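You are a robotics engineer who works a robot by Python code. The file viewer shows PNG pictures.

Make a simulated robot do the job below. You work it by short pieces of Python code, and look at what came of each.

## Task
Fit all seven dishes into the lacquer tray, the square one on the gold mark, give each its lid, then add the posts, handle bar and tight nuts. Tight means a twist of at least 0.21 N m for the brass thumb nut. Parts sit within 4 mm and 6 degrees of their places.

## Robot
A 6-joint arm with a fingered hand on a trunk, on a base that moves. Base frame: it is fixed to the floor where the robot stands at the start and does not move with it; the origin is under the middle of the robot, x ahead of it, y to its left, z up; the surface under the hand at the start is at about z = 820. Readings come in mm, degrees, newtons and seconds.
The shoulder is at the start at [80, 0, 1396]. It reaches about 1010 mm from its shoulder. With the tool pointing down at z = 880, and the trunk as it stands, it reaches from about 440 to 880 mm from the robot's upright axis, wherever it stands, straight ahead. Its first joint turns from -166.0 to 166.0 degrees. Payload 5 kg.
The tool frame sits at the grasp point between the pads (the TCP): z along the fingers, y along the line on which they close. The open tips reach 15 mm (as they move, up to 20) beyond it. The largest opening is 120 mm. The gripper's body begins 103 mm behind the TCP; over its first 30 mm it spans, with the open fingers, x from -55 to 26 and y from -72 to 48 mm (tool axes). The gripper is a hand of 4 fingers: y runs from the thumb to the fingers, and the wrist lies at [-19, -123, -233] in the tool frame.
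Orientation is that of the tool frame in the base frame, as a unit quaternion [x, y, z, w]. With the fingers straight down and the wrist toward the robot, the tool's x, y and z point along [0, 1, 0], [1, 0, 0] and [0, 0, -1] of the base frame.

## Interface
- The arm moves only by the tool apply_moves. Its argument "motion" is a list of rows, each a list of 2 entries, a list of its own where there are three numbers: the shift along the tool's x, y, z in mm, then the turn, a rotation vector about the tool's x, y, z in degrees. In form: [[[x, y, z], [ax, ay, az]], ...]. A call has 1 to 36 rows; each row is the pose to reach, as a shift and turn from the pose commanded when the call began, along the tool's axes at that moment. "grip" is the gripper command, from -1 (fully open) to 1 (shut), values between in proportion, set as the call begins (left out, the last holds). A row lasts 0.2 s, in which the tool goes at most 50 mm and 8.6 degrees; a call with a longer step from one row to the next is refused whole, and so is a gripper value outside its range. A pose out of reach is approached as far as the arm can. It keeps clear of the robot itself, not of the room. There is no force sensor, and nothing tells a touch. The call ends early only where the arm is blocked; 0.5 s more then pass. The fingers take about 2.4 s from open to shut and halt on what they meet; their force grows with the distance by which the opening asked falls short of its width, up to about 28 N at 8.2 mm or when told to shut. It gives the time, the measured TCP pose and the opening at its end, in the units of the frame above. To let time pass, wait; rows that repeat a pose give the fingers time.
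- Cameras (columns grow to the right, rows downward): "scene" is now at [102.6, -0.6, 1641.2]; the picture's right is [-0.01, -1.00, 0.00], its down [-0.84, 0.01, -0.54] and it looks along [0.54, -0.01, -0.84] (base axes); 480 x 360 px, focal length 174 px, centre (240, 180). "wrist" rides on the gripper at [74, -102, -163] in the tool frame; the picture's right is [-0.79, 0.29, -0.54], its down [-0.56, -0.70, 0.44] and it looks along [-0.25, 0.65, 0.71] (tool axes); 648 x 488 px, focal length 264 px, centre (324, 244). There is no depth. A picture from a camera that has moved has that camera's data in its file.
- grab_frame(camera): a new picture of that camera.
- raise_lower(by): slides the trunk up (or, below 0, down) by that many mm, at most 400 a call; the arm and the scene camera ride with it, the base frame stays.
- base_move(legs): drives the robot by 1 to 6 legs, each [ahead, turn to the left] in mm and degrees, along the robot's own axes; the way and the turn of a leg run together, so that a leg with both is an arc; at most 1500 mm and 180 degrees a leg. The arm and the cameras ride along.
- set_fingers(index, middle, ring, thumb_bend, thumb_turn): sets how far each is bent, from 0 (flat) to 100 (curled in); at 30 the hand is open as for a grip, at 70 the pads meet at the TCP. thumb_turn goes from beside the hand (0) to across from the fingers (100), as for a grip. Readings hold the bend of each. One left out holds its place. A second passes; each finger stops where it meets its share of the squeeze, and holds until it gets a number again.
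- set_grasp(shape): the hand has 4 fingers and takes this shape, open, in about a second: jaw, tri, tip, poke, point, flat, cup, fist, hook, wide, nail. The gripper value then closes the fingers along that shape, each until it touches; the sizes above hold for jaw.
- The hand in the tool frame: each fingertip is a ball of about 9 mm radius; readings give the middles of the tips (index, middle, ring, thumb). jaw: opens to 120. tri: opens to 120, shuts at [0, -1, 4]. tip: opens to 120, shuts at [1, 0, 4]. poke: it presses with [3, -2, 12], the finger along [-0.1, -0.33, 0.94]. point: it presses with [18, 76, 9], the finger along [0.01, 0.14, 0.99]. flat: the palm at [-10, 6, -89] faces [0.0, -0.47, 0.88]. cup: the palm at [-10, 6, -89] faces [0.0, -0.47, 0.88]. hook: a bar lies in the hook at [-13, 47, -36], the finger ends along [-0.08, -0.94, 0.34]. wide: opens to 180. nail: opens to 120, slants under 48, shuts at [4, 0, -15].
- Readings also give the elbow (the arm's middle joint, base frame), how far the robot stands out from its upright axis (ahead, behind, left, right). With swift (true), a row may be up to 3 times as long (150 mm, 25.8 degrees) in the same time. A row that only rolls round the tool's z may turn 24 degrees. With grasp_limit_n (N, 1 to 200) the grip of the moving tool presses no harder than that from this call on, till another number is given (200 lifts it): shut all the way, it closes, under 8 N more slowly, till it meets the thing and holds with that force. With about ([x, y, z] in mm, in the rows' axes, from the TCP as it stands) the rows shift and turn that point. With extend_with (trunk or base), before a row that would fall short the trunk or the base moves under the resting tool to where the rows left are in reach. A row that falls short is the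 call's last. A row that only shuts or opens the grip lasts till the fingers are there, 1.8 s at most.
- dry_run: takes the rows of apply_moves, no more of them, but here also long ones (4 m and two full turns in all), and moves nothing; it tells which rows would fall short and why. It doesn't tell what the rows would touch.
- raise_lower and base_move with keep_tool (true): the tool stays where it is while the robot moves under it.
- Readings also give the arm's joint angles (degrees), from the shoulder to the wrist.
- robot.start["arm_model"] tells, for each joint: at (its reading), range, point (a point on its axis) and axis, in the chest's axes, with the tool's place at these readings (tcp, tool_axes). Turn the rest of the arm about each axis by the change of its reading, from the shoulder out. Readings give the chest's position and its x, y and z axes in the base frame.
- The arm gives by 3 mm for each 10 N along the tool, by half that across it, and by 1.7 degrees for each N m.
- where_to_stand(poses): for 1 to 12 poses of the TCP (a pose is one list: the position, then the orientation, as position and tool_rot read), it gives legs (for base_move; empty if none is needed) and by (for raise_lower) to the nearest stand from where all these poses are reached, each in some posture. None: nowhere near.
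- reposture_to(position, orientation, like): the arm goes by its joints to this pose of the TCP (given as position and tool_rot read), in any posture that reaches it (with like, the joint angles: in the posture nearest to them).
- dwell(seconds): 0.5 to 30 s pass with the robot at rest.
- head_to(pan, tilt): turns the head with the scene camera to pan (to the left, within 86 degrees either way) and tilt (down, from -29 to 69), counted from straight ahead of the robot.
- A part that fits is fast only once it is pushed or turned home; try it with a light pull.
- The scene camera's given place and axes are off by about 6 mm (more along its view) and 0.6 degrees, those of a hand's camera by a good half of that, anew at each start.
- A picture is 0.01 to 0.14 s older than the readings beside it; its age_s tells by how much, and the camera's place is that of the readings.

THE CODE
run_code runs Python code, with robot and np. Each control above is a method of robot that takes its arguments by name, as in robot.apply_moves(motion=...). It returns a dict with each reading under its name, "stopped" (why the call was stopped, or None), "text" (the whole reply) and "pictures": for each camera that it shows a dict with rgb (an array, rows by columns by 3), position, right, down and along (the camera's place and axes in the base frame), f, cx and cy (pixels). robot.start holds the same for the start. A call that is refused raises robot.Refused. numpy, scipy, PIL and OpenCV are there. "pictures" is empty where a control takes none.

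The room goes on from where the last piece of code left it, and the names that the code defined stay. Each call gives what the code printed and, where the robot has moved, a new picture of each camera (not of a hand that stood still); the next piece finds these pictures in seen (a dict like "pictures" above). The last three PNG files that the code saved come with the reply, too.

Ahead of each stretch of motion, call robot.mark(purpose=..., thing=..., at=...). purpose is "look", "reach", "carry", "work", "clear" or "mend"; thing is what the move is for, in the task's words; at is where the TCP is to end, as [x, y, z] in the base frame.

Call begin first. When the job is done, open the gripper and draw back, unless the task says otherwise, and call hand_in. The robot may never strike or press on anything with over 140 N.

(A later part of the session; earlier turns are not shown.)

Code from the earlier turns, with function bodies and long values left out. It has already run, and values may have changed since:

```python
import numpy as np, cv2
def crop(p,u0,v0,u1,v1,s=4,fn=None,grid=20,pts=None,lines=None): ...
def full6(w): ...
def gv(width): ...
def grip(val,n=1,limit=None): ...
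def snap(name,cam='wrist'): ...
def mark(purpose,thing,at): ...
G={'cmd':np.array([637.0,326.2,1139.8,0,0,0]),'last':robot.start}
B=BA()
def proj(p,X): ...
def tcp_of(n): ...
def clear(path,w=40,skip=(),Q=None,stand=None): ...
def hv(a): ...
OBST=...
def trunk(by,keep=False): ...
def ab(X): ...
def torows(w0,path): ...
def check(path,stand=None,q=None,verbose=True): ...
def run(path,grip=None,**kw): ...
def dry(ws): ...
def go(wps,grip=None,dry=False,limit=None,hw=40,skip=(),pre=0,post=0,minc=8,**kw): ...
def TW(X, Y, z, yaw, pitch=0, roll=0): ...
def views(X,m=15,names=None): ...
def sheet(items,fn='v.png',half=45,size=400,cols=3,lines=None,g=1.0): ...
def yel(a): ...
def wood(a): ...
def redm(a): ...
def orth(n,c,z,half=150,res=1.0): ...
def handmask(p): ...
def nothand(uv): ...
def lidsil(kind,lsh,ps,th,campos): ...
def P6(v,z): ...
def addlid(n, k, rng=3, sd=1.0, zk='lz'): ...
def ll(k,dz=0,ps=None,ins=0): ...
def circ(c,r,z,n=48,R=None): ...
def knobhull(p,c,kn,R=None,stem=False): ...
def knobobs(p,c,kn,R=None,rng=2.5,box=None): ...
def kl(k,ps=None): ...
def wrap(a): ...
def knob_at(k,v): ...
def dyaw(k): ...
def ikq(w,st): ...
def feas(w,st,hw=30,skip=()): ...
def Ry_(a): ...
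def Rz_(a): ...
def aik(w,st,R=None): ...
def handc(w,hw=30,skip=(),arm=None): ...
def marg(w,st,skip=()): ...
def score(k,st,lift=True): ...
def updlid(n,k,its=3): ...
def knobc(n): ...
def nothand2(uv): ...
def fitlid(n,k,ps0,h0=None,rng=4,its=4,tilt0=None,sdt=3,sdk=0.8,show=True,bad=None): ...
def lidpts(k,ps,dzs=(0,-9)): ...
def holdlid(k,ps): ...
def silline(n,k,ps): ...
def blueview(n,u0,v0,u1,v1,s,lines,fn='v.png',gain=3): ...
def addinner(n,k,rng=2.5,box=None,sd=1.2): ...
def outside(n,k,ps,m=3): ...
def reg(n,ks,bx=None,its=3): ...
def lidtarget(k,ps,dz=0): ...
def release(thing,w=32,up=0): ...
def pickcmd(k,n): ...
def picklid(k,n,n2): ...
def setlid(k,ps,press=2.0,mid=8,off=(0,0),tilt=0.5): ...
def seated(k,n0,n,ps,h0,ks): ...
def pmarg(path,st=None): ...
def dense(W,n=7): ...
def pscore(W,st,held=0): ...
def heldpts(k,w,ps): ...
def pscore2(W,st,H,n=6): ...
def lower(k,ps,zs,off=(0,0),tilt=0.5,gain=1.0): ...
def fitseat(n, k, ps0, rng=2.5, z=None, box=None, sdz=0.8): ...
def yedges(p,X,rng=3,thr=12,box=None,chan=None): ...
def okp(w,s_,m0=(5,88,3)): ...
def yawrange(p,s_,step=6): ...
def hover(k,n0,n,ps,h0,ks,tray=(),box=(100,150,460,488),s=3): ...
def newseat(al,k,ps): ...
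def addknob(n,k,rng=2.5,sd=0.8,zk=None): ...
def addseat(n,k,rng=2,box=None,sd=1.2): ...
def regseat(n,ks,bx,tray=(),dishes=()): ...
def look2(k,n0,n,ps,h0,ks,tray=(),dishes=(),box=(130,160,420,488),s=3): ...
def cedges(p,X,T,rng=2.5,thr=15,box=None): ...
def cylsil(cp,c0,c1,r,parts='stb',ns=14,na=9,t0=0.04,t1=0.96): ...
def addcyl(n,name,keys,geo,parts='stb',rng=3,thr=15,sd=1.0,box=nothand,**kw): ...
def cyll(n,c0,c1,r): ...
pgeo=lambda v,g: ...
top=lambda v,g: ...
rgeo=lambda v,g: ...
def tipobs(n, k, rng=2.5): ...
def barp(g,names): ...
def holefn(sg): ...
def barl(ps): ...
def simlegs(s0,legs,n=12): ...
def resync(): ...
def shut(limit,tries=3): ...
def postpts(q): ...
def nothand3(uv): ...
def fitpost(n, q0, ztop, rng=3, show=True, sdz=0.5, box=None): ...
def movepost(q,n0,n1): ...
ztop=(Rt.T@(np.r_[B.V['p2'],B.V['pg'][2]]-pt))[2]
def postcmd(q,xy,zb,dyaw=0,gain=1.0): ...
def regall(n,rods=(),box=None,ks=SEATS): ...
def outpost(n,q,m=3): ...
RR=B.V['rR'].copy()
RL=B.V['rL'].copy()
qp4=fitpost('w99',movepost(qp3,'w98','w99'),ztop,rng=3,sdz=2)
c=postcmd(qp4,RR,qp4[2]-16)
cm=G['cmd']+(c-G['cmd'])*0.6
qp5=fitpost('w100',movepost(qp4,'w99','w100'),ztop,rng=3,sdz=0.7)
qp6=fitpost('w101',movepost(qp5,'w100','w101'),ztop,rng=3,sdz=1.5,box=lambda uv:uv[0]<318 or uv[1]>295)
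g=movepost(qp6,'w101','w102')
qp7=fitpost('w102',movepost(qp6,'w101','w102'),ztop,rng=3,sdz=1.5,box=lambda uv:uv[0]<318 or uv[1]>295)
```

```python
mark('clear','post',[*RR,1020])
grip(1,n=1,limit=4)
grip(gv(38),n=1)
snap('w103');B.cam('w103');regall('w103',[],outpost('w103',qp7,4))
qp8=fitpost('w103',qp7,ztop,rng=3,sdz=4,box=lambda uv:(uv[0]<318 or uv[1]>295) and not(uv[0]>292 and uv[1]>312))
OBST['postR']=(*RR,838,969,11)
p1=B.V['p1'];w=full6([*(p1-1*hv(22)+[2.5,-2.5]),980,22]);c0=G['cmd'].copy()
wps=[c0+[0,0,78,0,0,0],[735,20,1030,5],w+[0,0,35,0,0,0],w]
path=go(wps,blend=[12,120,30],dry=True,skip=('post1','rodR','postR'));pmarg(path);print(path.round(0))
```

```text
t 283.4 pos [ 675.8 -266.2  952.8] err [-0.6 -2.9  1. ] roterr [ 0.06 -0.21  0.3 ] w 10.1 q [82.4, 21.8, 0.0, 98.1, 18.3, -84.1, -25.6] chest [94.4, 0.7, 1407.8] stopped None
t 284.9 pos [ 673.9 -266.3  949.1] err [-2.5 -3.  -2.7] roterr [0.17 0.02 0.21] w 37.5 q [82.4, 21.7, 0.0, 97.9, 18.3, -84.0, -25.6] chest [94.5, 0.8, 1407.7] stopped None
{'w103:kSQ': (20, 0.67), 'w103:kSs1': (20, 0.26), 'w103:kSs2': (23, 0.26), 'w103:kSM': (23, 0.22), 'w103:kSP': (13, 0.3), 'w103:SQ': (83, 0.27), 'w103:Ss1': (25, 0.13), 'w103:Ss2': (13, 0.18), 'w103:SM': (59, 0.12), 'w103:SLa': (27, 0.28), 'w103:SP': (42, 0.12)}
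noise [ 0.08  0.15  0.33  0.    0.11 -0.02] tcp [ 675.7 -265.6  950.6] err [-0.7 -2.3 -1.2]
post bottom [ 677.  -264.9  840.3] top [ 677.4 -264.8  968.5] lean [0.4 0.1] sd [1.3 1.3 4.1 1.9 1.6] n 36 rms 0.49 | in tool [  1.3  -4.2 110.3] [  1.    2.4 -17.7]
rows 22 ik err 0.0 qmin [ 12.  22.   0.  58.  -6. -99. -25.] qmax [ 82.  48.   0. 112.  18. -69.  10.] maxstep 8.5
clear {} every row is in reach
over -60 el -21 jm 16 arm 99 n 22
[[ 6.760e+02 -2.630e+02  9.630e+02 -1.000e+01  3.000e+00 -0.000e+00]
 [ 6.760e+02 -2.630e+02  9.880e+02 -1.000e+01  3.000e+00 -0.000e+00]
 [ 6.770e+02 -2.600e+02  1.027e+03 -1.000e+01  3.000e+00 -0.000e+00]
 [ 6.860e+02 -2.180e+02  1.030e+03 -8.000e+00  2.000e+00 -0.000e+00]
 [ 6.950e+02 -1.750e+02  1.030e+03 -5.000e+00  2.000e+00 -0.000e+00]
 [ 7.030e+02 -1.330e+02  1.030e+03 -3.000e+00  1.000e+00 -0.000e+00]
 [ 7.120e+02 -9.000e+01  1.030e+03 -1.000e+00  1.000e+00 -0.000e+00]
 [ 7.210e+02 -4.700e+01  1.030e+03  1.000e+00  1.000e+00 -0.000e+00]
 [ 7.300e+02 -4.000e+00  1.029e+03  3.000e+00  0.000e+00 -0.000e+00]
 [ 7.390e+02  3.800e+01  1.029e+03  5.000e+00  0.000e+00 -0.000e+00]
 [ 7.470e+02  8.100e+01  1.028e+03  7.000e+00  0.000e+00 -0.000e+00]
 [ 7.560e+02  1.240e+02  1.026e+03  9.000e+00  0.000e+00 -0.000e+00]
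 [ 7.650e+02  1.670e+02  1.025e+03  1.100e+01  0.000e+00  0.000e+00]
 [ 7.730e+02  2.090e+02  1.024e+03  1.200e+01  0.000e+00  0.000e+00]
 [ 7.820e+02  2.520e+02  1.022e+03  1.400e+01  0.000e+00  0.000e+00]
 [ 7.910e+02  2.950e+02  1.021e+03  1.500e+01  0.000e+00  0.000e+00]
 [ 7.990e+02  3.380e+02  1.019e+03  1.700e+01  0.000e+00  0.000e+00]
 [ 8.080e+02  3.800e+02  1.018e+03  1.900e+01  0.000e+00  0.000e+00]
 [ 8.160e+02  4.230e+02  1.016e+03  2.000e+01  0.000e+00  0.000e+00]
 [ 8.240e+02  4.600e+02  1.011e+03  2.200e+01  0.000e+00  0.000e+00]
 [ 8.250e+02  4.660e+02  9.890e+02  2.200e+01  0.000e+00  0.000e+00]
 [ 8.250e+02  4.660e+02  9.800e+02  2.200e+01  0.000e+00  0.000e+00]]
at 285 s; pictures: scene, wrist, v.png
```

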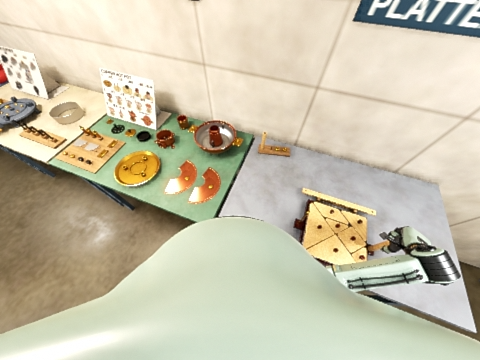

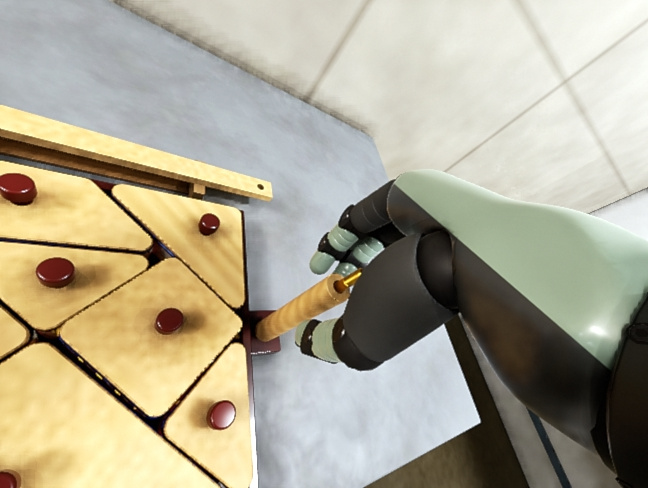

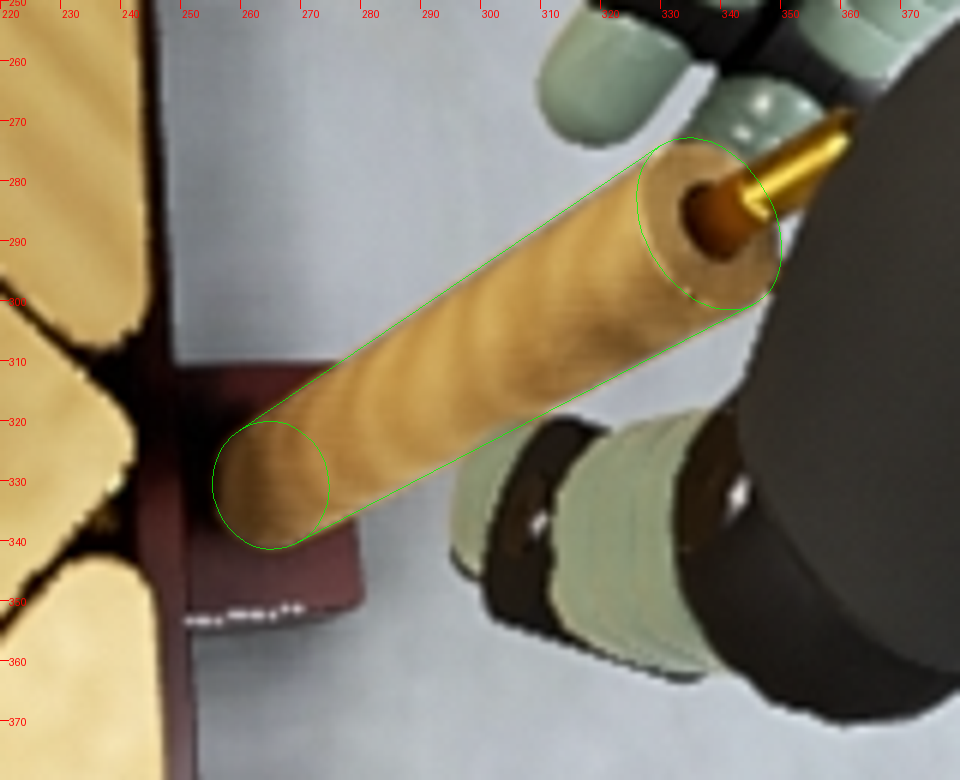

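```python
mark('reach','post',[*p1,943])
go(wps,blend=[12,120,30],skip=('post1','rodR','postR'))
snap('w104');B.cam('w104')
for it in range(3):
    addcyl('w104','p1',['p1','pg'],pgeo,'stb',rng=[4,2.5,2][it],thr=18,sd=1.2)
    for k in ('n1','n2'): addcyl('w104',k,[k,'ng'],pgeo,'stb',rng=2,thr=25,sd=1.2,ns=2,t0=0.3,t1=0.7)
    B.solve(2)
B.rms('w104:');B.show('p1','pg');print(B.V['n_w104'].round(2),tcp_of('w104')[0].round(1),G['cmd'].round(1))
n='w104';crop(B.cam(n),200,220,420,420,4,'v.png',lines=cyll(n,*pgeo(B.V['p1'],B.V['pg'])))
```

```text
rows 22 ik err 0.0 qmin [ 12.  22.   0.  58.  -6. -99. -25.] qmax [ 82.  48.   0. 112.  18. -69.  10.] maxstep 8.5
clear {} every row is in reach
t 289.7 pos [823.3 462.9 977.9] err [-1.9 -3.6 -2.1] roterr [-0.06  0.32 -0.08] w 37.4 q [11.8, 46.9, 0.0, 58.8, -5.9, -69.4, 9.7] chest [94.9, 1.1, 1407.1] stopped None
{'w104:p1': (31, 0.37), 'w104:n1': (8, 1.0), 'w104:n2': (4, 0.69)}
p1 [823.6, 469.29] +- [0.46, 0.36]
pg [10.94, 829.27, 957.36] +- [0.06, 0.93, 0.81]
[-0.13 -0.16 -0.2   0.02 -0.03 -0.02] [823.1 464.5 979.1] [825.2 466.5 980.   22.    0.    0. ]
at 290 s; pictures: scene, wrist, v.png
```

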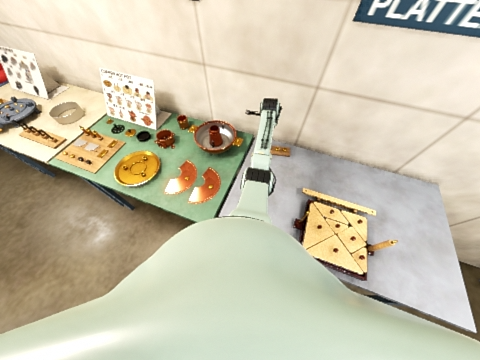

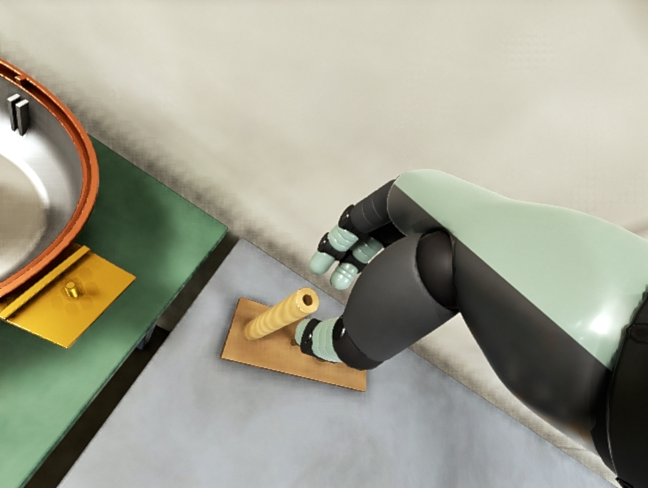

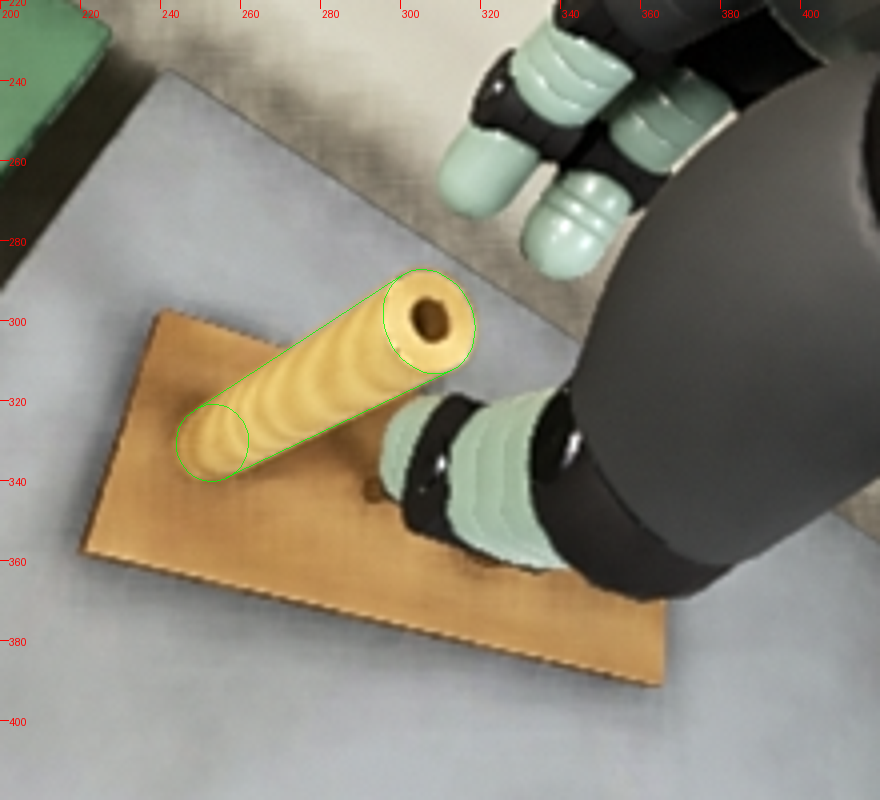

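```python
for k in ('n1','n2'): B.blocks.pop('w104:'+k,None)
c=G['cmd'].copy();c[:3]+=np.r_[B.V['p1']-1.0*hv(22),943.5]-tcp_of('w104')[0]
cm=c.copy();cm[2]+=22
go([cm,c],v=50,blend=8,skip=('post1',))
shut(22)
snap('w105');B.cam('w105')
pt,Rt=tcp_of('w105');ztop=(Rt.T@(np.r_[B.V['p1'],B.V['pg'][2]]-pt))[2]
qp=fitpost('w105',np.r_[B.V['p1'],B.V['pg'][1],0,0],ztop,show=True);print(B.V['p1'].round(1),G['last']['trunk travel left (down, up)'])
```

```text
rows 3 ik err 0.0 qmin [ 11.  47.   0.  53.  -7. -67.  10.] qmax [ 11.  47.   0.  57.  -6. -63.  11.] maxstep 2.8
clear {} every row is in reach
t 290.8 pos [821.4 468.2 942.9] err [-3.3 -2.7 -1.5] roterr [ 0.1   0.35 -0.24] w 37.4 q [11.4, 46.2, 0.0, 54.0, -6.4, -64.1, 10.9] chest [95.0, 0.9, 1407.0] stopped None
t 292.9 pos [821.4 468.4 943.1] err [-3.3 -2.5 -1.3] roterr [ 0.19  0.28 -0.08] w 12.1 q [11.4, 46.2, 0.0, 54.1, -6.4, -64.1, 10.9] chest [95.0, 1.0, 1407.0] stopped None
[[10.6, 12.3, 4.7], [-11.7, 12.8, 3.4], [-33.3, -7.7, -73.7], [-0.9, -16.6, 3.5]]
post bottom [823.2 467.4 829.2] top [823.5 467.7 957.4] lean [0.3 0.2] sd [0.8 0.4 0.5 1.  0.6] n 41 rms 0.37 | in tool [ -1.8   2.  113.8] [ -1.4   2.1 -14.4]
[823.6 469.3] [-686.0, 154.0]
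at 293 s; pictures: scene, wrist, v.png
```

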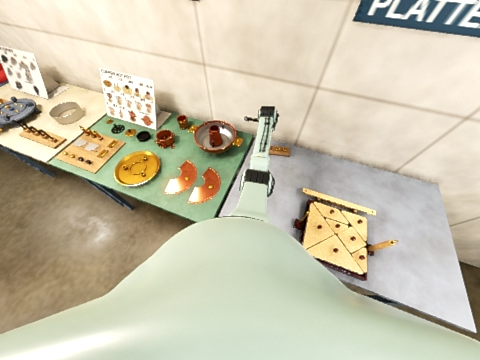

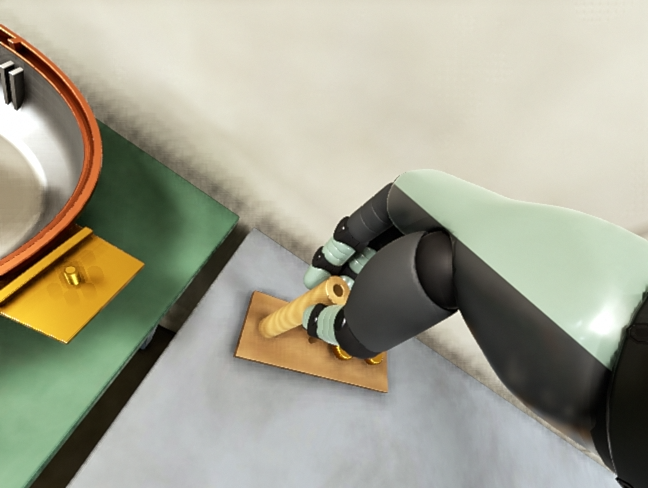

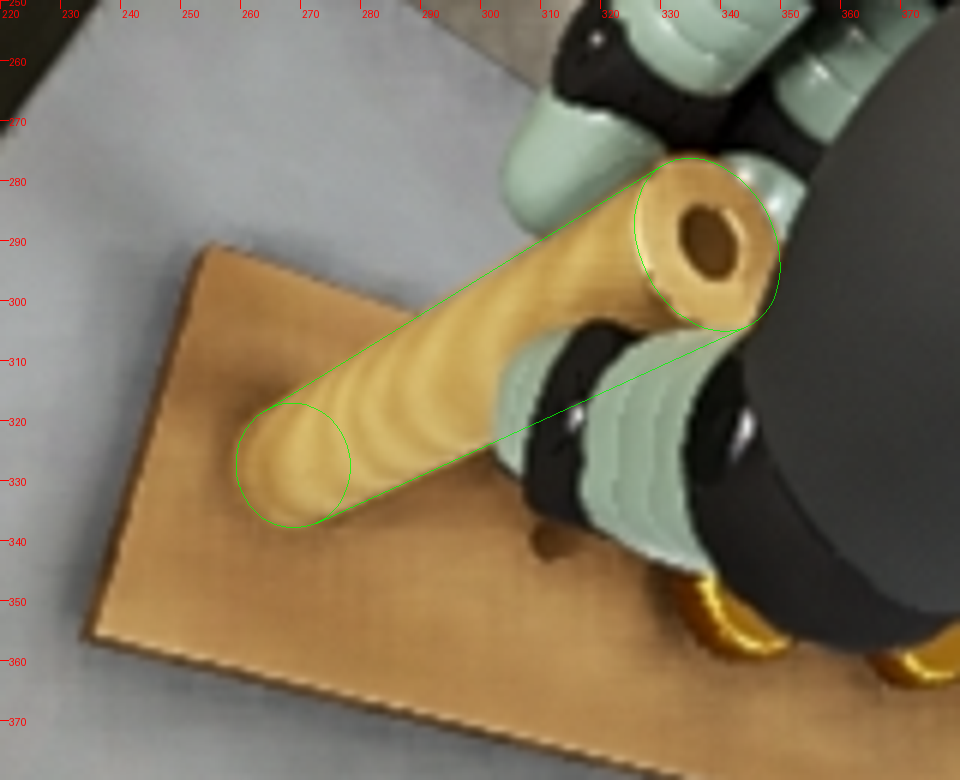

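```python
mark('carry','post',[*RL,953])
trunk(151)
del OBST['post1']
snap('w106');B.cam('w106')
qp2=fitpost('w106',movepost(qp,'w105','w106'),ztop,rng=4,show=False)
c=postcmd(qp2,RL,1009,-4);print(c)
wps=[c+[25,40,8,0,0,0],c]
path=go(wps,blend=[30],dry=True);pmarg(path)
go(wps,blend=[30])
snap('w107');B.cam('w107');n='w107';g=movepost(qp2,'w106',n)
regall(n,['rL'],outpost(n,g,5))
RL=B.V['rL'].copy()
qp3=fitpost(n,movepost(qp2,'w106',n),ztop,rng=4);print('rod',RL.round(1),'foot off',(qp3[:2]-RL).round(1))
```

```text
t 295.4 pos [ 821.5  468.9 1092.1] err [-3.2 -2.  -2.1] roterr [ 0.1   0.35 -0.08] w 11.1 q [11.4, 46.1, 0.0, 54.3, -6.4, -64.3, 10.8] chest [94.4, 0.7, 1556.8] stopped None
post bottom [820.2 464.3 978.1] top [ 824.1  468.5 1106.1] lean [3.9 4.1] sd [0.5 0.3 0.5 0.8 0.5] n 43 rms 0.24 | in tool [ -3.1  -1.5 113.7] [ -0.3   3.2 -14.4]
[5.59362895e+02 3.87665971e+01 1.12539718e+03 1.79786082e+01
 2.29760037e+00 1.06673235e+00]
rows 15 ik err 0.0 qmin [ 12.  -2.   0.  57.  -6. -99. -23.] qmax [ 59.  45.   0. 135.  21. -65.  10.] maxstep 10.2
clear {} every row is in reach
over -56 el 7 jm 12 arm 99 n 15
rows 15 ik err 0.0 qmin [ 12.  -2.   0.  57.  -6. -99. -23.] qmax [ 59.  45.   0. 135.  21. -65.  10.] maxstep 10.2
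clear {} every row is in reach
t 298.9 pos [ 556.9   35.3 1125.7] err [-2.5 -3.5  0.3] roterr [ 0.32 -0.2   0.23] w 10.4 q [59.8, -2.2, 0.0, 135.2, 22.4, -98.7, -24.2] chest [94.3, 0.4, 1556.8] stopped None
{'w107:kSQ': (23, 0.28), 'w107:kSs1': (23, 0.29), 'w107:kSs2': (23, 0.23), 'w107:kSLa': (23, 0.44), 'w107:kSLb': (23, 0.58), 'w107:SQ': (42, 0.17), 'w107:Ss1': (32, 0.12), 'w107:Ss2': (17, 0.14), 'w107:SM': (22, 0.14), 'w107:SLa': (21, 0.15), 'w107:SLb': (48, 0.32), 'w107:SP': (9, 0.12), 'w107:rL': (21, 0.64)}
noise [ 0.29  0.18  0.46  0.07  0.11 -0.1 ] tcp [ 556.5   35.5 1125.5] err [-2.9 -3.2  0.1]
post bottom [ 558.5   38.9 1012. ] top [ 559.3   35.6 1140.1] lean [ 0.8 -3.3] sd [0.6 0.3 0.5 0.8 0.5] n 39 rms 0.42 | in tool [  0.5  -2.2 113.6] [ -0.6   3.3 -14.4]
rod [558.1  36. ] foot off [0.4 2.8]
at 299 s; pictures: scene, wrist, v.png
```

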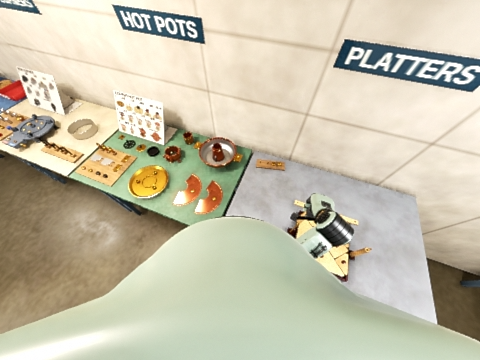

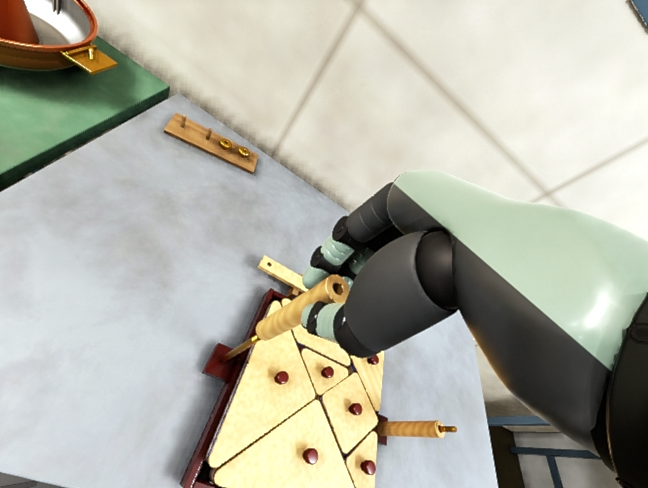

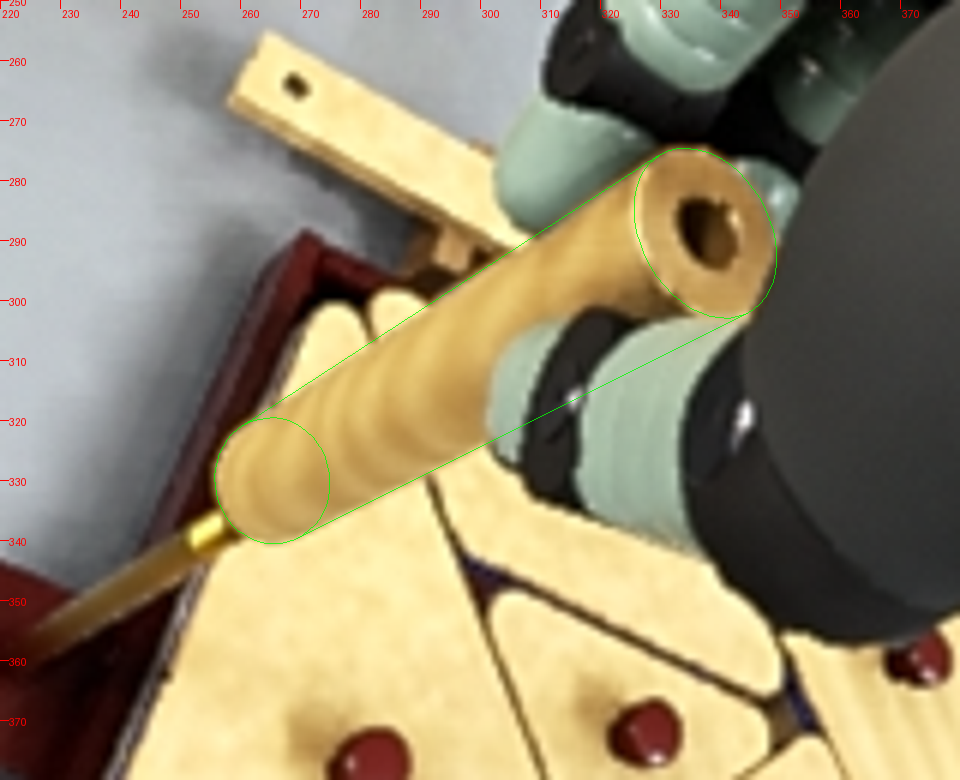

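```python
c=postcmd(qp3,RL,1001);cm=G['cmd']+(c-G['cmd'])*0.6
run(np.array([cm,c]))
def postlook(n0,n,q,rod,key,sdz=0.5,box=None):
    snap(n);B.cam(n);g=movepost(q,n0,n);regall(n,[key] if g[2]>900 else [],outpost(n,g,5))
    q2=fitpost(n,movepost(q,n0,n),ztop,rng=3,sdz=sdz,box=box);print('foot off',(q2[:2]-rod).round(1),'top off',(q2[:2]+q2[3:]-rod).round(1));return q2
qp4=postlook('w107','w108',qp3,RL,'rL')
```

```text
t 299.7 pos [ 554.8   34.  1114.4] err [-3.4 -4.8 -0. ] roterr [ 0.04 -0.13  0.04] w 10.2 q [58.6, -3.6, 0.0, 134.8, 20.3, -96.5, -25.2] chest [93.9, 0.7, 1556.8] stopped None
{'w108:kSQ': (23, 0.24), 'w108:kSs1': (23, 0.31), 'w108:kSs2': (23, 0.22), 'w108:kSLa': (23, 0.36), 'w108:kSLb': (23, 0.79), 'w108:SQ': (45, 0.16), 'w108:Ss1': (30, 0.11), 'w108:Ss2': (17, 0.16), 'w108:SM': (17, 0.15), 'w108:SLa': (23, 0.23), 'w108:SLb': (49, 0.24), 'w108:SP': (8, 0.12), 'w108:rL': (21, 0.73)}
noise [-0.16  0.41  0.06 -0.04  0.03 -0.1 ] tcp [ 555.6   35.7 1114.3] err [-2.7 -3.2 -0.1]
post bottom [ 557.2   37.3 1000.7] top [ 558.3   35.7 1128.8] lean [ 1.  -1.6] sd [0.6 0.3 0.5 0.9 0.6] n 42 rms 0.4 | in tool [  2.2  -2.2 113.6] [ -0.9   3.2 -14.4]
foot off [-0.9  1.3] top off [ 0.2 -0.3]
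at 300 s; pictures: scene, wrist, v.png
```

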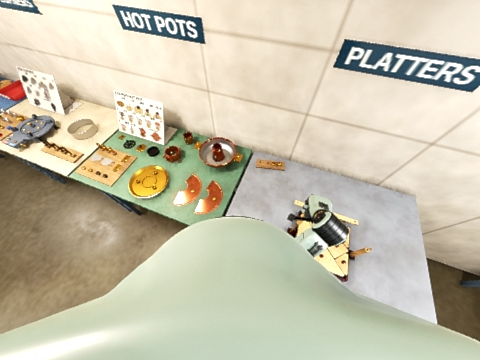

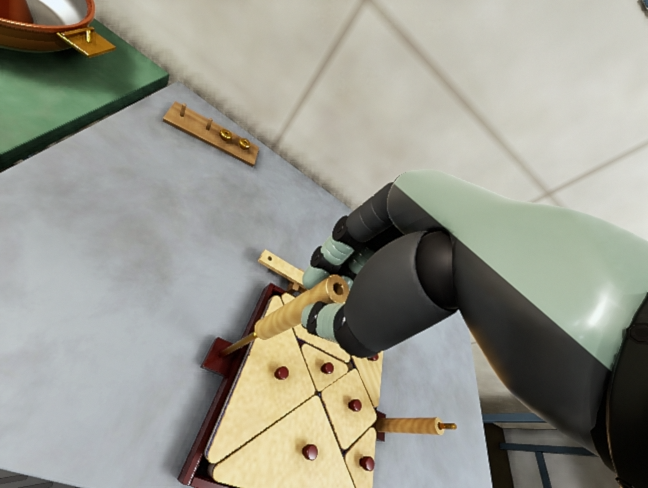

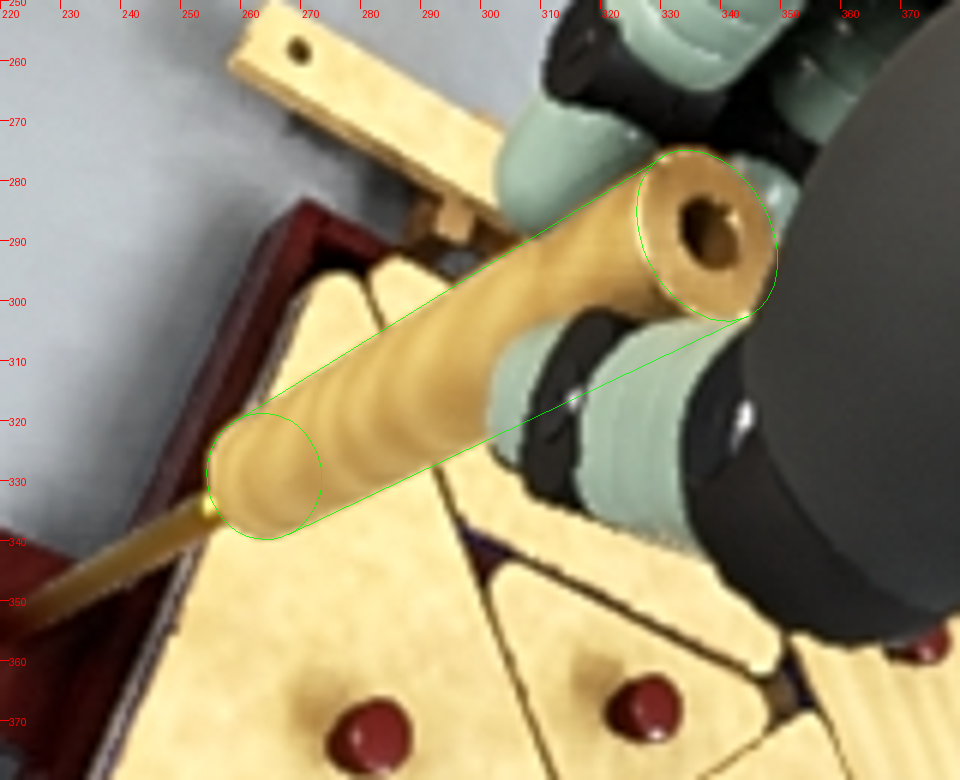

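```python
c=G['cmd'].copy()
run(np.array([c+[0.8,-1.2,-3,0,0,0],c+[0.8,-1.2,-12,0,0,0]]))
qp5=postlook('w108','w109',qp4,RL,'rL',sdz=1.5)
```

```text
t 300.5 pos [ 555.5   34.5 1101.2] err [-3.5 -3.1 -1.2] roterr [0.01 0.03 0.2 ] w 10.2 q [58.6, -4.6, 0.0, 133.4, 20.2, -94.3, -26.0] chest [94.1, 0.5, 1556.8] stopped None
{'w109:kSQ': (23, 0.18), 'w109:kSs1': (23, 0.29), 'w109:kSs2': (23, 0.21), 'w109:kSLa': (23, 0.29), 'w109:kSLb': (23, 0.53), 'w109:SQ': (45, 0.16), 'w109:Ss1': (30, 0.08), 'w109:Ss2': (13, 0.16), 'w109:SM': (21, 0.24), 'w109:SLa': (18, 0.12), 'w109:SLb': (43, 0.26), 'w109:SP': (6, 0.22), 'w109:rL': (17, 0.61)}
noise [-0.25 -0.07  0.1   0.04  0.07 -0.03] tcp [ 556.4   35.4 1102.7] err [-2.7 -2.3  0.3]
post bottom [558.   37.2 989.1] top [ 559.1   35.4 1117.3] lean [ 1.1 -1.8] sd [0.7 0.4 1.3 1.  0.5] n 43 rms 0.32 | in tool [  2.1  -2.2 113.5] [ -0.9   3.1 -14.5]
foot off [-0.1  1.2] top off [ 1.  -0.6]
at 301 s; pictures: scene, wrist, v.png
```

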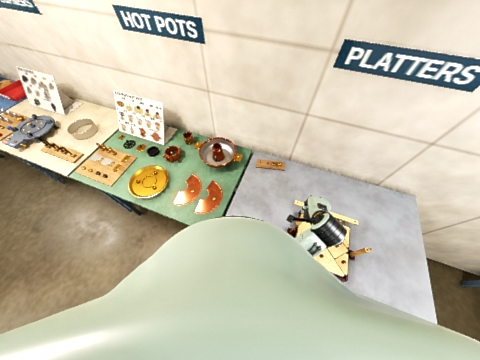

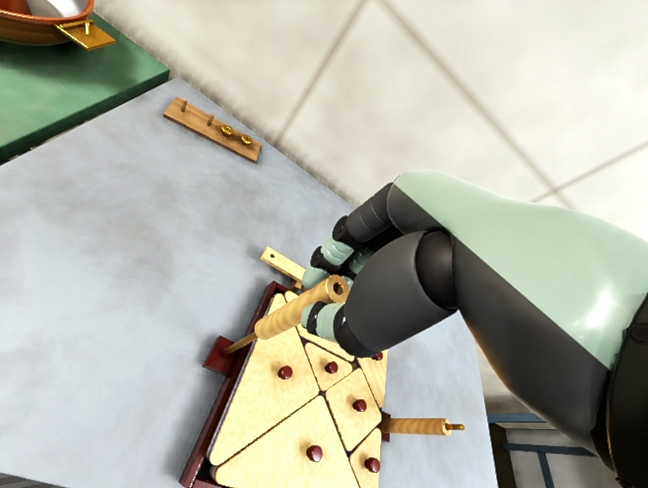

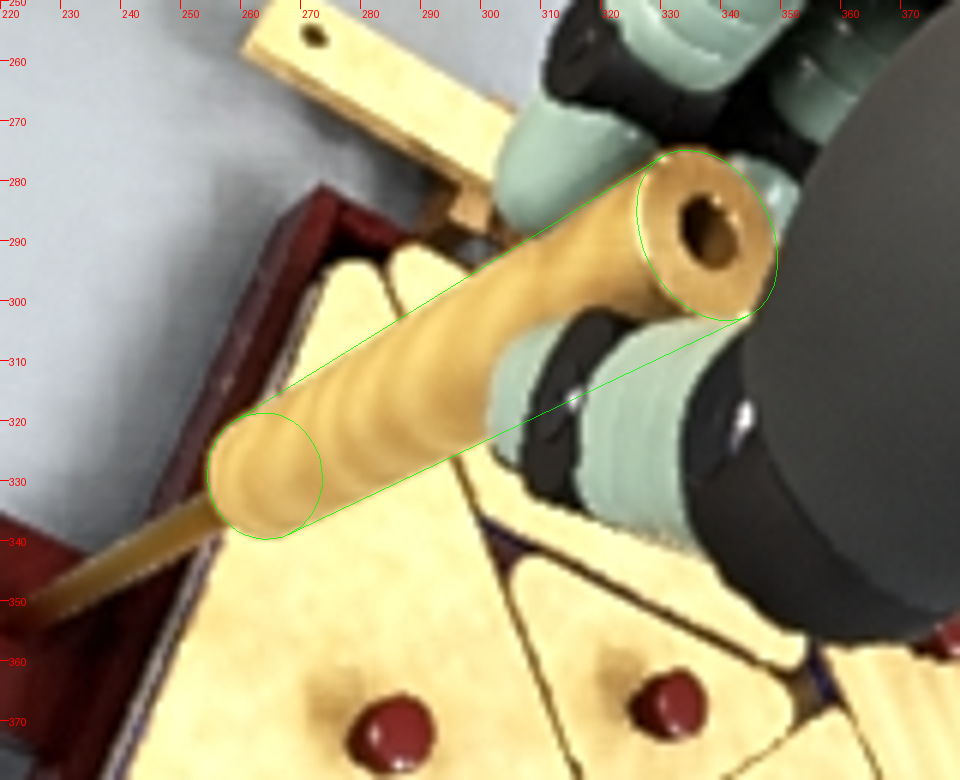

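```python
mark('work','post',[*RL,953])
trunk(-152.5)
qp6=postlook('w109','w110',qp5,RL,'rL',sdz=1.5,box=lambda uv:uv[0]<318 or uv[1]>295)
```

```text
t 302.9 pos [557.2  34.9 952.5] err [-1.8 -2.7  1.1] roterr [ 0.03 -0.13  0.2 ] w 10.2 q [58.6, -4.6, 0.0, 133.5, 20.3, -94.2, -26.0] chest [93.6, 1.1, 1405.8] stopped None
{'w110:kSQ': (23, 0.18), 'w110:kSs1': (14, 0.09), 'w110:kSM': (23, 0.26), 'w110:kSLa': (23, 0.16), 'w110:SQ': (36, 0.16), 'w110:Ss1': (23, 0.26), 'w110:Ss2': (7, 0.13), 'w110:SM': (7, 0.12), 'w110:SLa': (18, 0.15), 'w110:SLb': (31, 0.31)}
noise [-0.14 -0.65  0.05  0.07  0.08  0.1 ] tcp [556.9  35.2 952. ] err [-2.1 -2.4  0.6]
post bottom [556.9  36.9 842.4] top [556.5  36.6 970.6] lean [-0.4 -0.3] sd [1.8 0.6 4.2 2.3 0.8] n 38 rms 0.54 | in tool [  2.6  -4.1 109.6] [  1.3   0.8 -18.5]
foot off [-1.1  0.9] top off [-1.6  0.6]
at 303 s; pictures: scene, wrist, v.png
```

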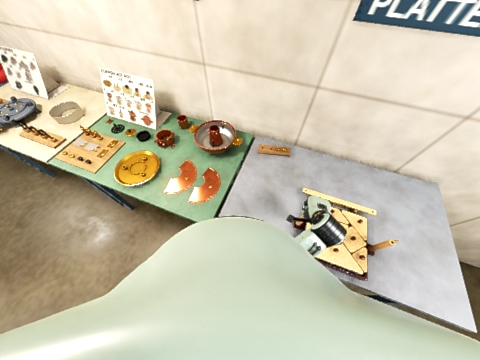

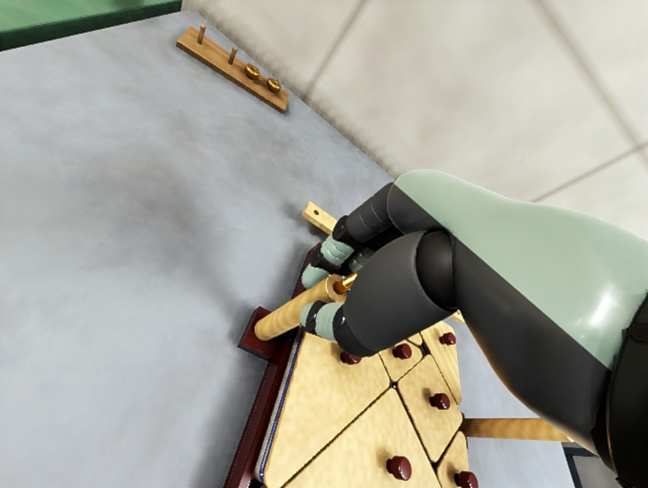

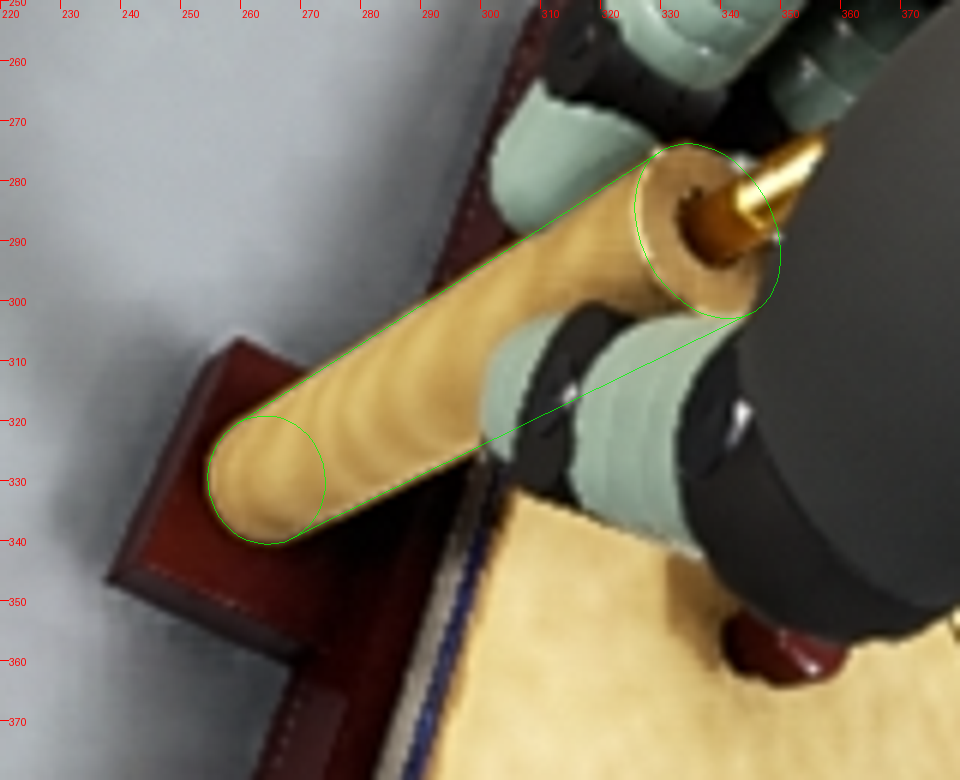

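```python
mark('clear','post',[*RL,1020])
grip(1,n=1,limit=4)
grip(gv(36),n=1)
OBST['postL']=(*RL,838,969,11)
snap('w111');B.cam('w111')
p=B.cam('w111');pt,Rt=tcp_of('w111');print(G['last']['fingertips'])
def tool_hit(uv,x):
    d=Rt.T@((uv[0]-p['cx'])/p['f']*p['right']+(uv[1]-p['cy'])/p['f']*p['down']+p['along']);o=Rt.T@(p['position']-pt);return o+d*(x-o[0])/d[0]
pts=[pt+Rt@np.array(f) for f in G['last']['fingertips']]
crop(p,280,230,480,400,6,'v.png',grid=10,lines=[np.array([pt+Rt@[0,y,z] for z in (10,-60)]) for y in (-20,-30,-40,-50,-60)]+[np.array([pt+Rt@[0,y,z] for y in (-20,-60)]) for z in (0,-10,-20,-30,-40,-50)])
```

```text
t 303.6 pos [557.   35.1 952.4] err [-2.  -2.5  1. ] roterr [-0.06 -0.06  0.2 ] w 11.8 q [58.6, -4.6, 0.0, 133.5, 20.3, -94.2, -26.0] chest [93.5, 1.2, 1405.8] stopped None
t 305.2 pos [555.2  35.3 950.1] err [-3.8 -2.3 -1.3] roterr [0.08 0.13 0.11] w 34.4 q [58.6, -4.7, 0.0, 133.3, 20.2, -94.0, -26.0] chest [93.9, 1.2, 1405.8] stopped None
[[12.3, 27.2, 5.0], [-11.5, 26.9, 5.9], [-33.4, -7.8, -66.1], [0.1, -27.8, 4.2]]
at 305 s; pictures: scene, wrist, v.png
```

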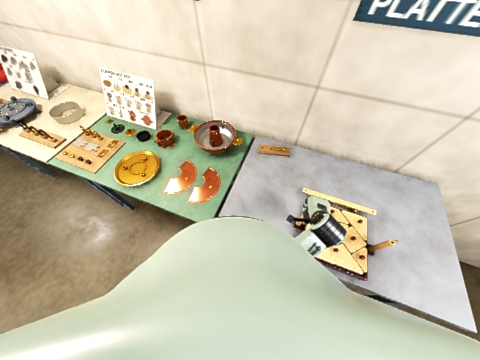

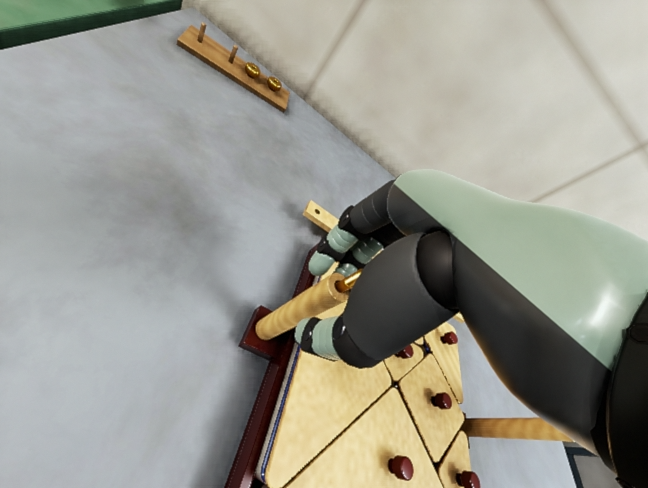

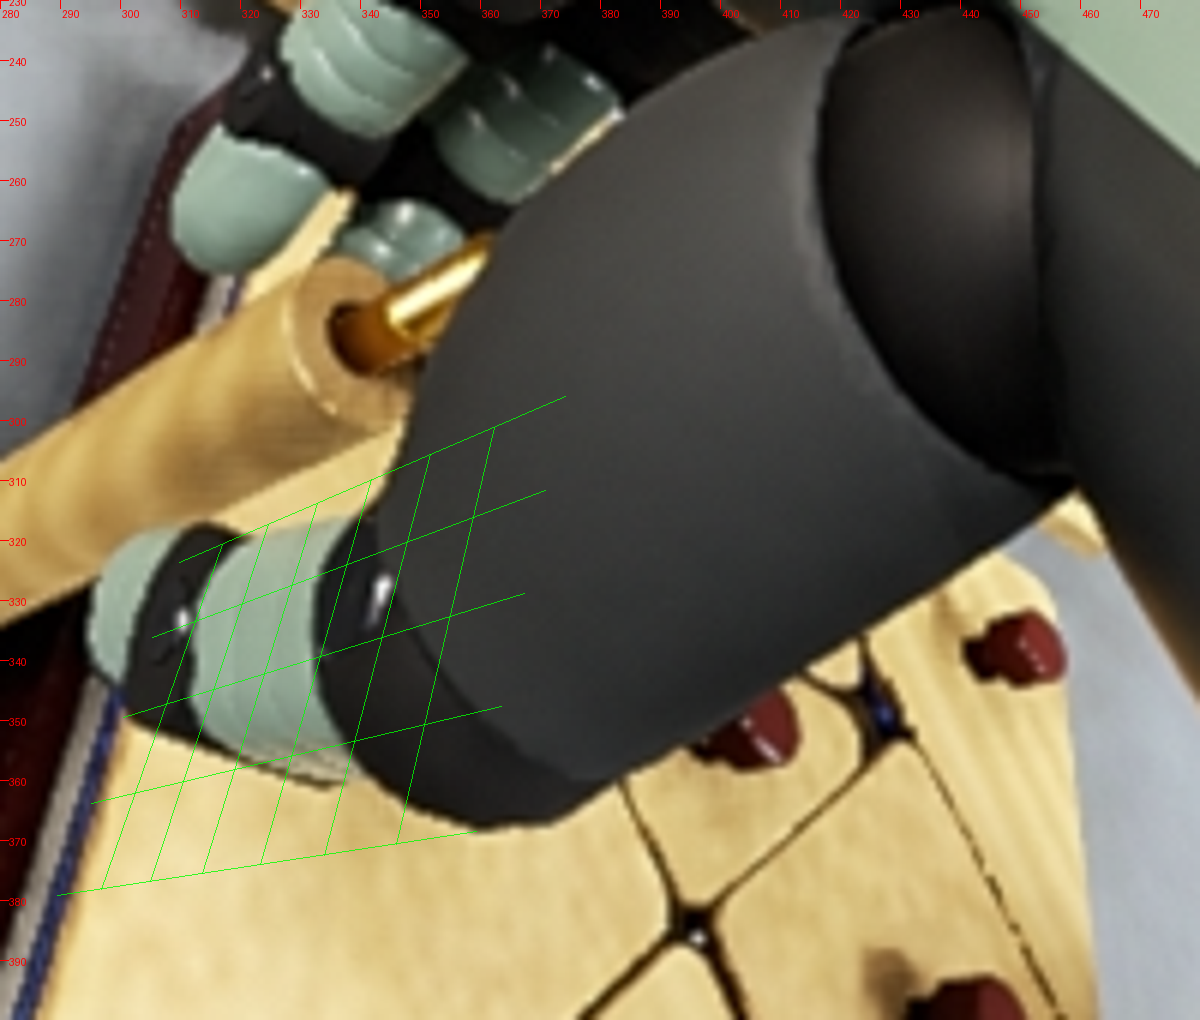

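```python
bv=B.V['bar'];BY=bv[2]
tgt=bv[:2]+1.0*hv(BY)
w=full6([*(tgt+[2.5,2.5]),888,BY]);c0=G['cmd'].copy()
wps=[c0+[0,0,76,0,0,0],[700,-20,1022,BY],w+[0,0,45,0,0,0],w]
path=go(wps,blend=[12,60,40],dry=True,skip=('rodL','postL'));pmarg(path);print(path.round(0).tolist(),clear(path[4:],36))
mark('reach','handle bar',[*tgt,858])
go(wps,blend=[12,60,40],skip=('rodL','postL'),grip=gv(35))
snap('w112');B.cam('w112');regall('w112')
n='w112';crop(B.cam(n),60,110,560,488,2.5,'v.png',lines=barl(P6(bv,B.V['bg'][0])))
print(G['last']['fingertips'])
```

```text
rows 12 ik err 0.0 qmin [  58.   -3.    0.   80.   20. -108.  -38.] qmax [ 61.  28.   0. 140.  23. -77. -20.] maxstep 8.9
clear {} every row is in reach
over -128 el 13 jm 7 arm 79 n 12
[[559.0, 38.0, 962.0, 18.0, 2.0, -0.0], [559.0, 38.0, 985.0, 18.0, 2.0, -0.0], [560.0, 37.0, 1022.0, 18.0, 2.0, -0.0], [597.0, 22.0, 1026.0, 19.0, 2.0, -0.0], [636.0, 6.0, 1024.0, 20.0, 1.0, -0.0], [675.0, -9.0, 1020.0, 21.0, 0.0, -0.0], [711.0, -22.0, 1004.0, 21.0, 0.0, -0.0], [743.0, -32.0, 979.0, 22.0, 0.0, 0.0], [771.0, -41.0, 949.0, 22.0, 0.0, 0.0], [788.0, -45.0, 918.0, 22.0, 0.0, 0.0], [789.0, -46.0, 896.0, 22.0, 0.0, 0.0], [789.0, -46.0, 888.0, 22.0, 0.0, 0.0]] {'rodL': (28, 'thumb', 0), 'postL': (39, 'thumb', 0)}
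rows 12 ik err 0.0 qmin [  58.   -3.    0.   80.   20. -108.  -38.] qmax [ 61.  28.   0. 140.  23. -77. -20.] maxstep 8.9
clear {} every row is in reach
t 308.0 pos [784.4 -48.1 884.8] err [-4.1 -2.4 -3.2] roterr [-0.13  0.22  0.  ] w 33.9 q [60.7, 26.3, 0.0, 80.5, 22.8, -77.7, -38.3] chest [94.0, 1.0, 1405.1] stopped None
{'w112:kSP': (23, 0.31), 'w112:SM': (34, 0.17), 'w112:SLb': (8, 0.54), 'w112:SP': (77, 0.18)}
noise [ 0.74 -0.89  0.54  0.09  0.19 -0.02] tcp [785.2 -47.9 885.3] err [-3.3 -2.2 -2.7]
[[12.3, 27.2, 5.0], [-11.8, 26.2, 4.3], [-33.4, -7.8, -66.1], [0.1, -27.8, 4.2]]
at 308 s; pictures: scene, wrist, v.png
```

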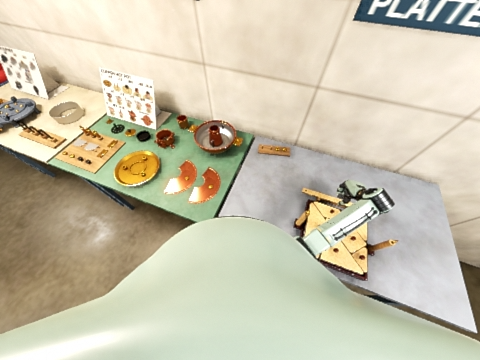

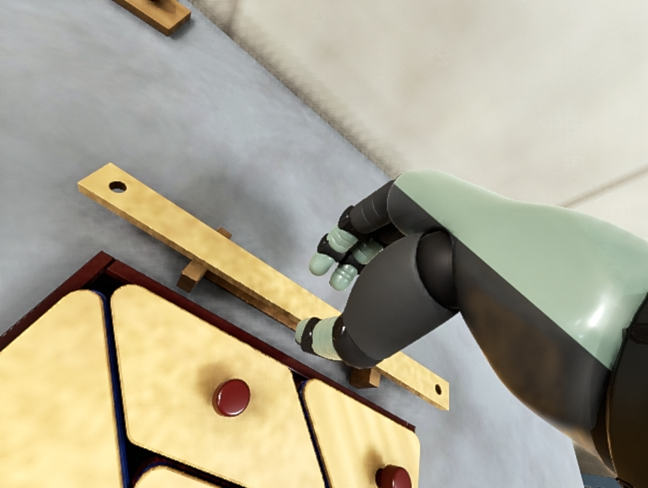

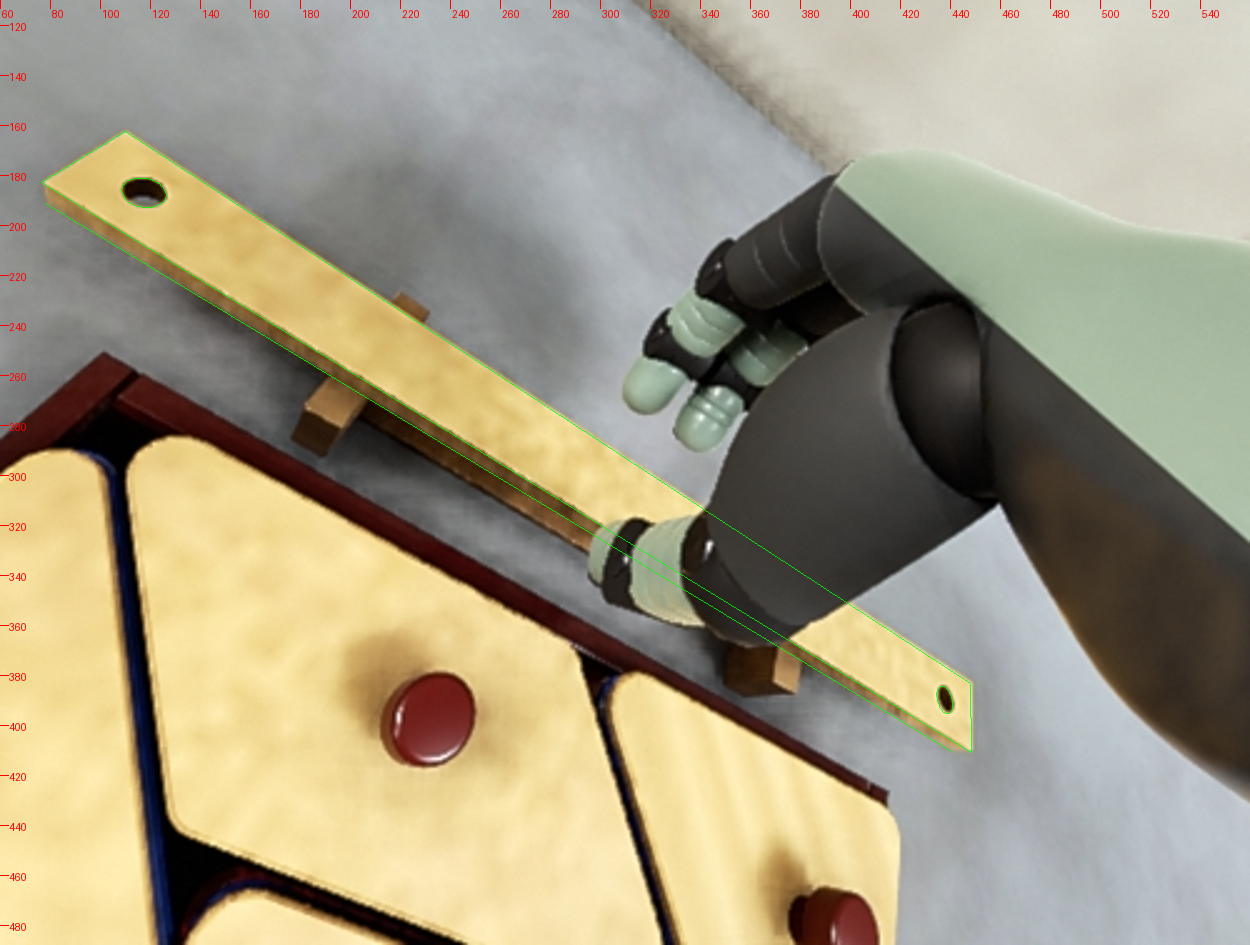

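```python
import inspect
snap('w113');p=B.cam('w113')
print(G['last']['text'])
ps=P6(B.V['bar'],B.V['bg'][0])
B.V['n_w113']=B.V['n_w112'].copy()
crop(B.cam('w113'),0,0,648,488,2,'v.png',lines=barl(ps))
print(tcp_of('w113'))
```

```text
time_s: 308.0
position: [784.4, -48.1, 884.8]
tool_rot: [0.562, 0.827, -0.002, -0.001]
width: 33.9
shape: tri
bend: [58.0, 58.0, 95.0, 59.0, 100.0]
fingertips: [[12.3, 27.2, 5.0], [-11.8, 26.2, 4.3], [-33.4, -7.8, -66.1], [0.1, -27.8, 4.2]]
joint angles: [60.7, 26.3, 0.0, 80.5, 22.8, -77.7, -38.3]
elbow: [357.5, -6.7, 1058.2]
joints allow a turn about the tool's z of: [150.0, -70.0]
trunk travel left (down, up): [-684.0, 156.0]
robot x, y, heading: [94.0, 3.1, 43.0]
stands out: [537.0, 296.0, 338.0, 575.0]
chest position: [94.0, 1.0, 1405.1]
chest axes: [[0.7297, 0.6838, -0.0001], [-0.6838, 0.7297, 0.0004], [0.0004, -0.0002, 1.0]]
head pan, tilt: [-0.6, 57.6]
(array([785.2396305 , -47.9169947 , 885.28117347]), array([[-3.68599019e-01,  9.29588198e-01,  7.38447585e-04],
       [ 9.29586975e-01,  3.68599737e-01, -1.51333576e-03],
       [-1.67897065e-03,  1.28637179e-04, -9.99998582e-01]]))
at 308 s; pictures: v.png
```

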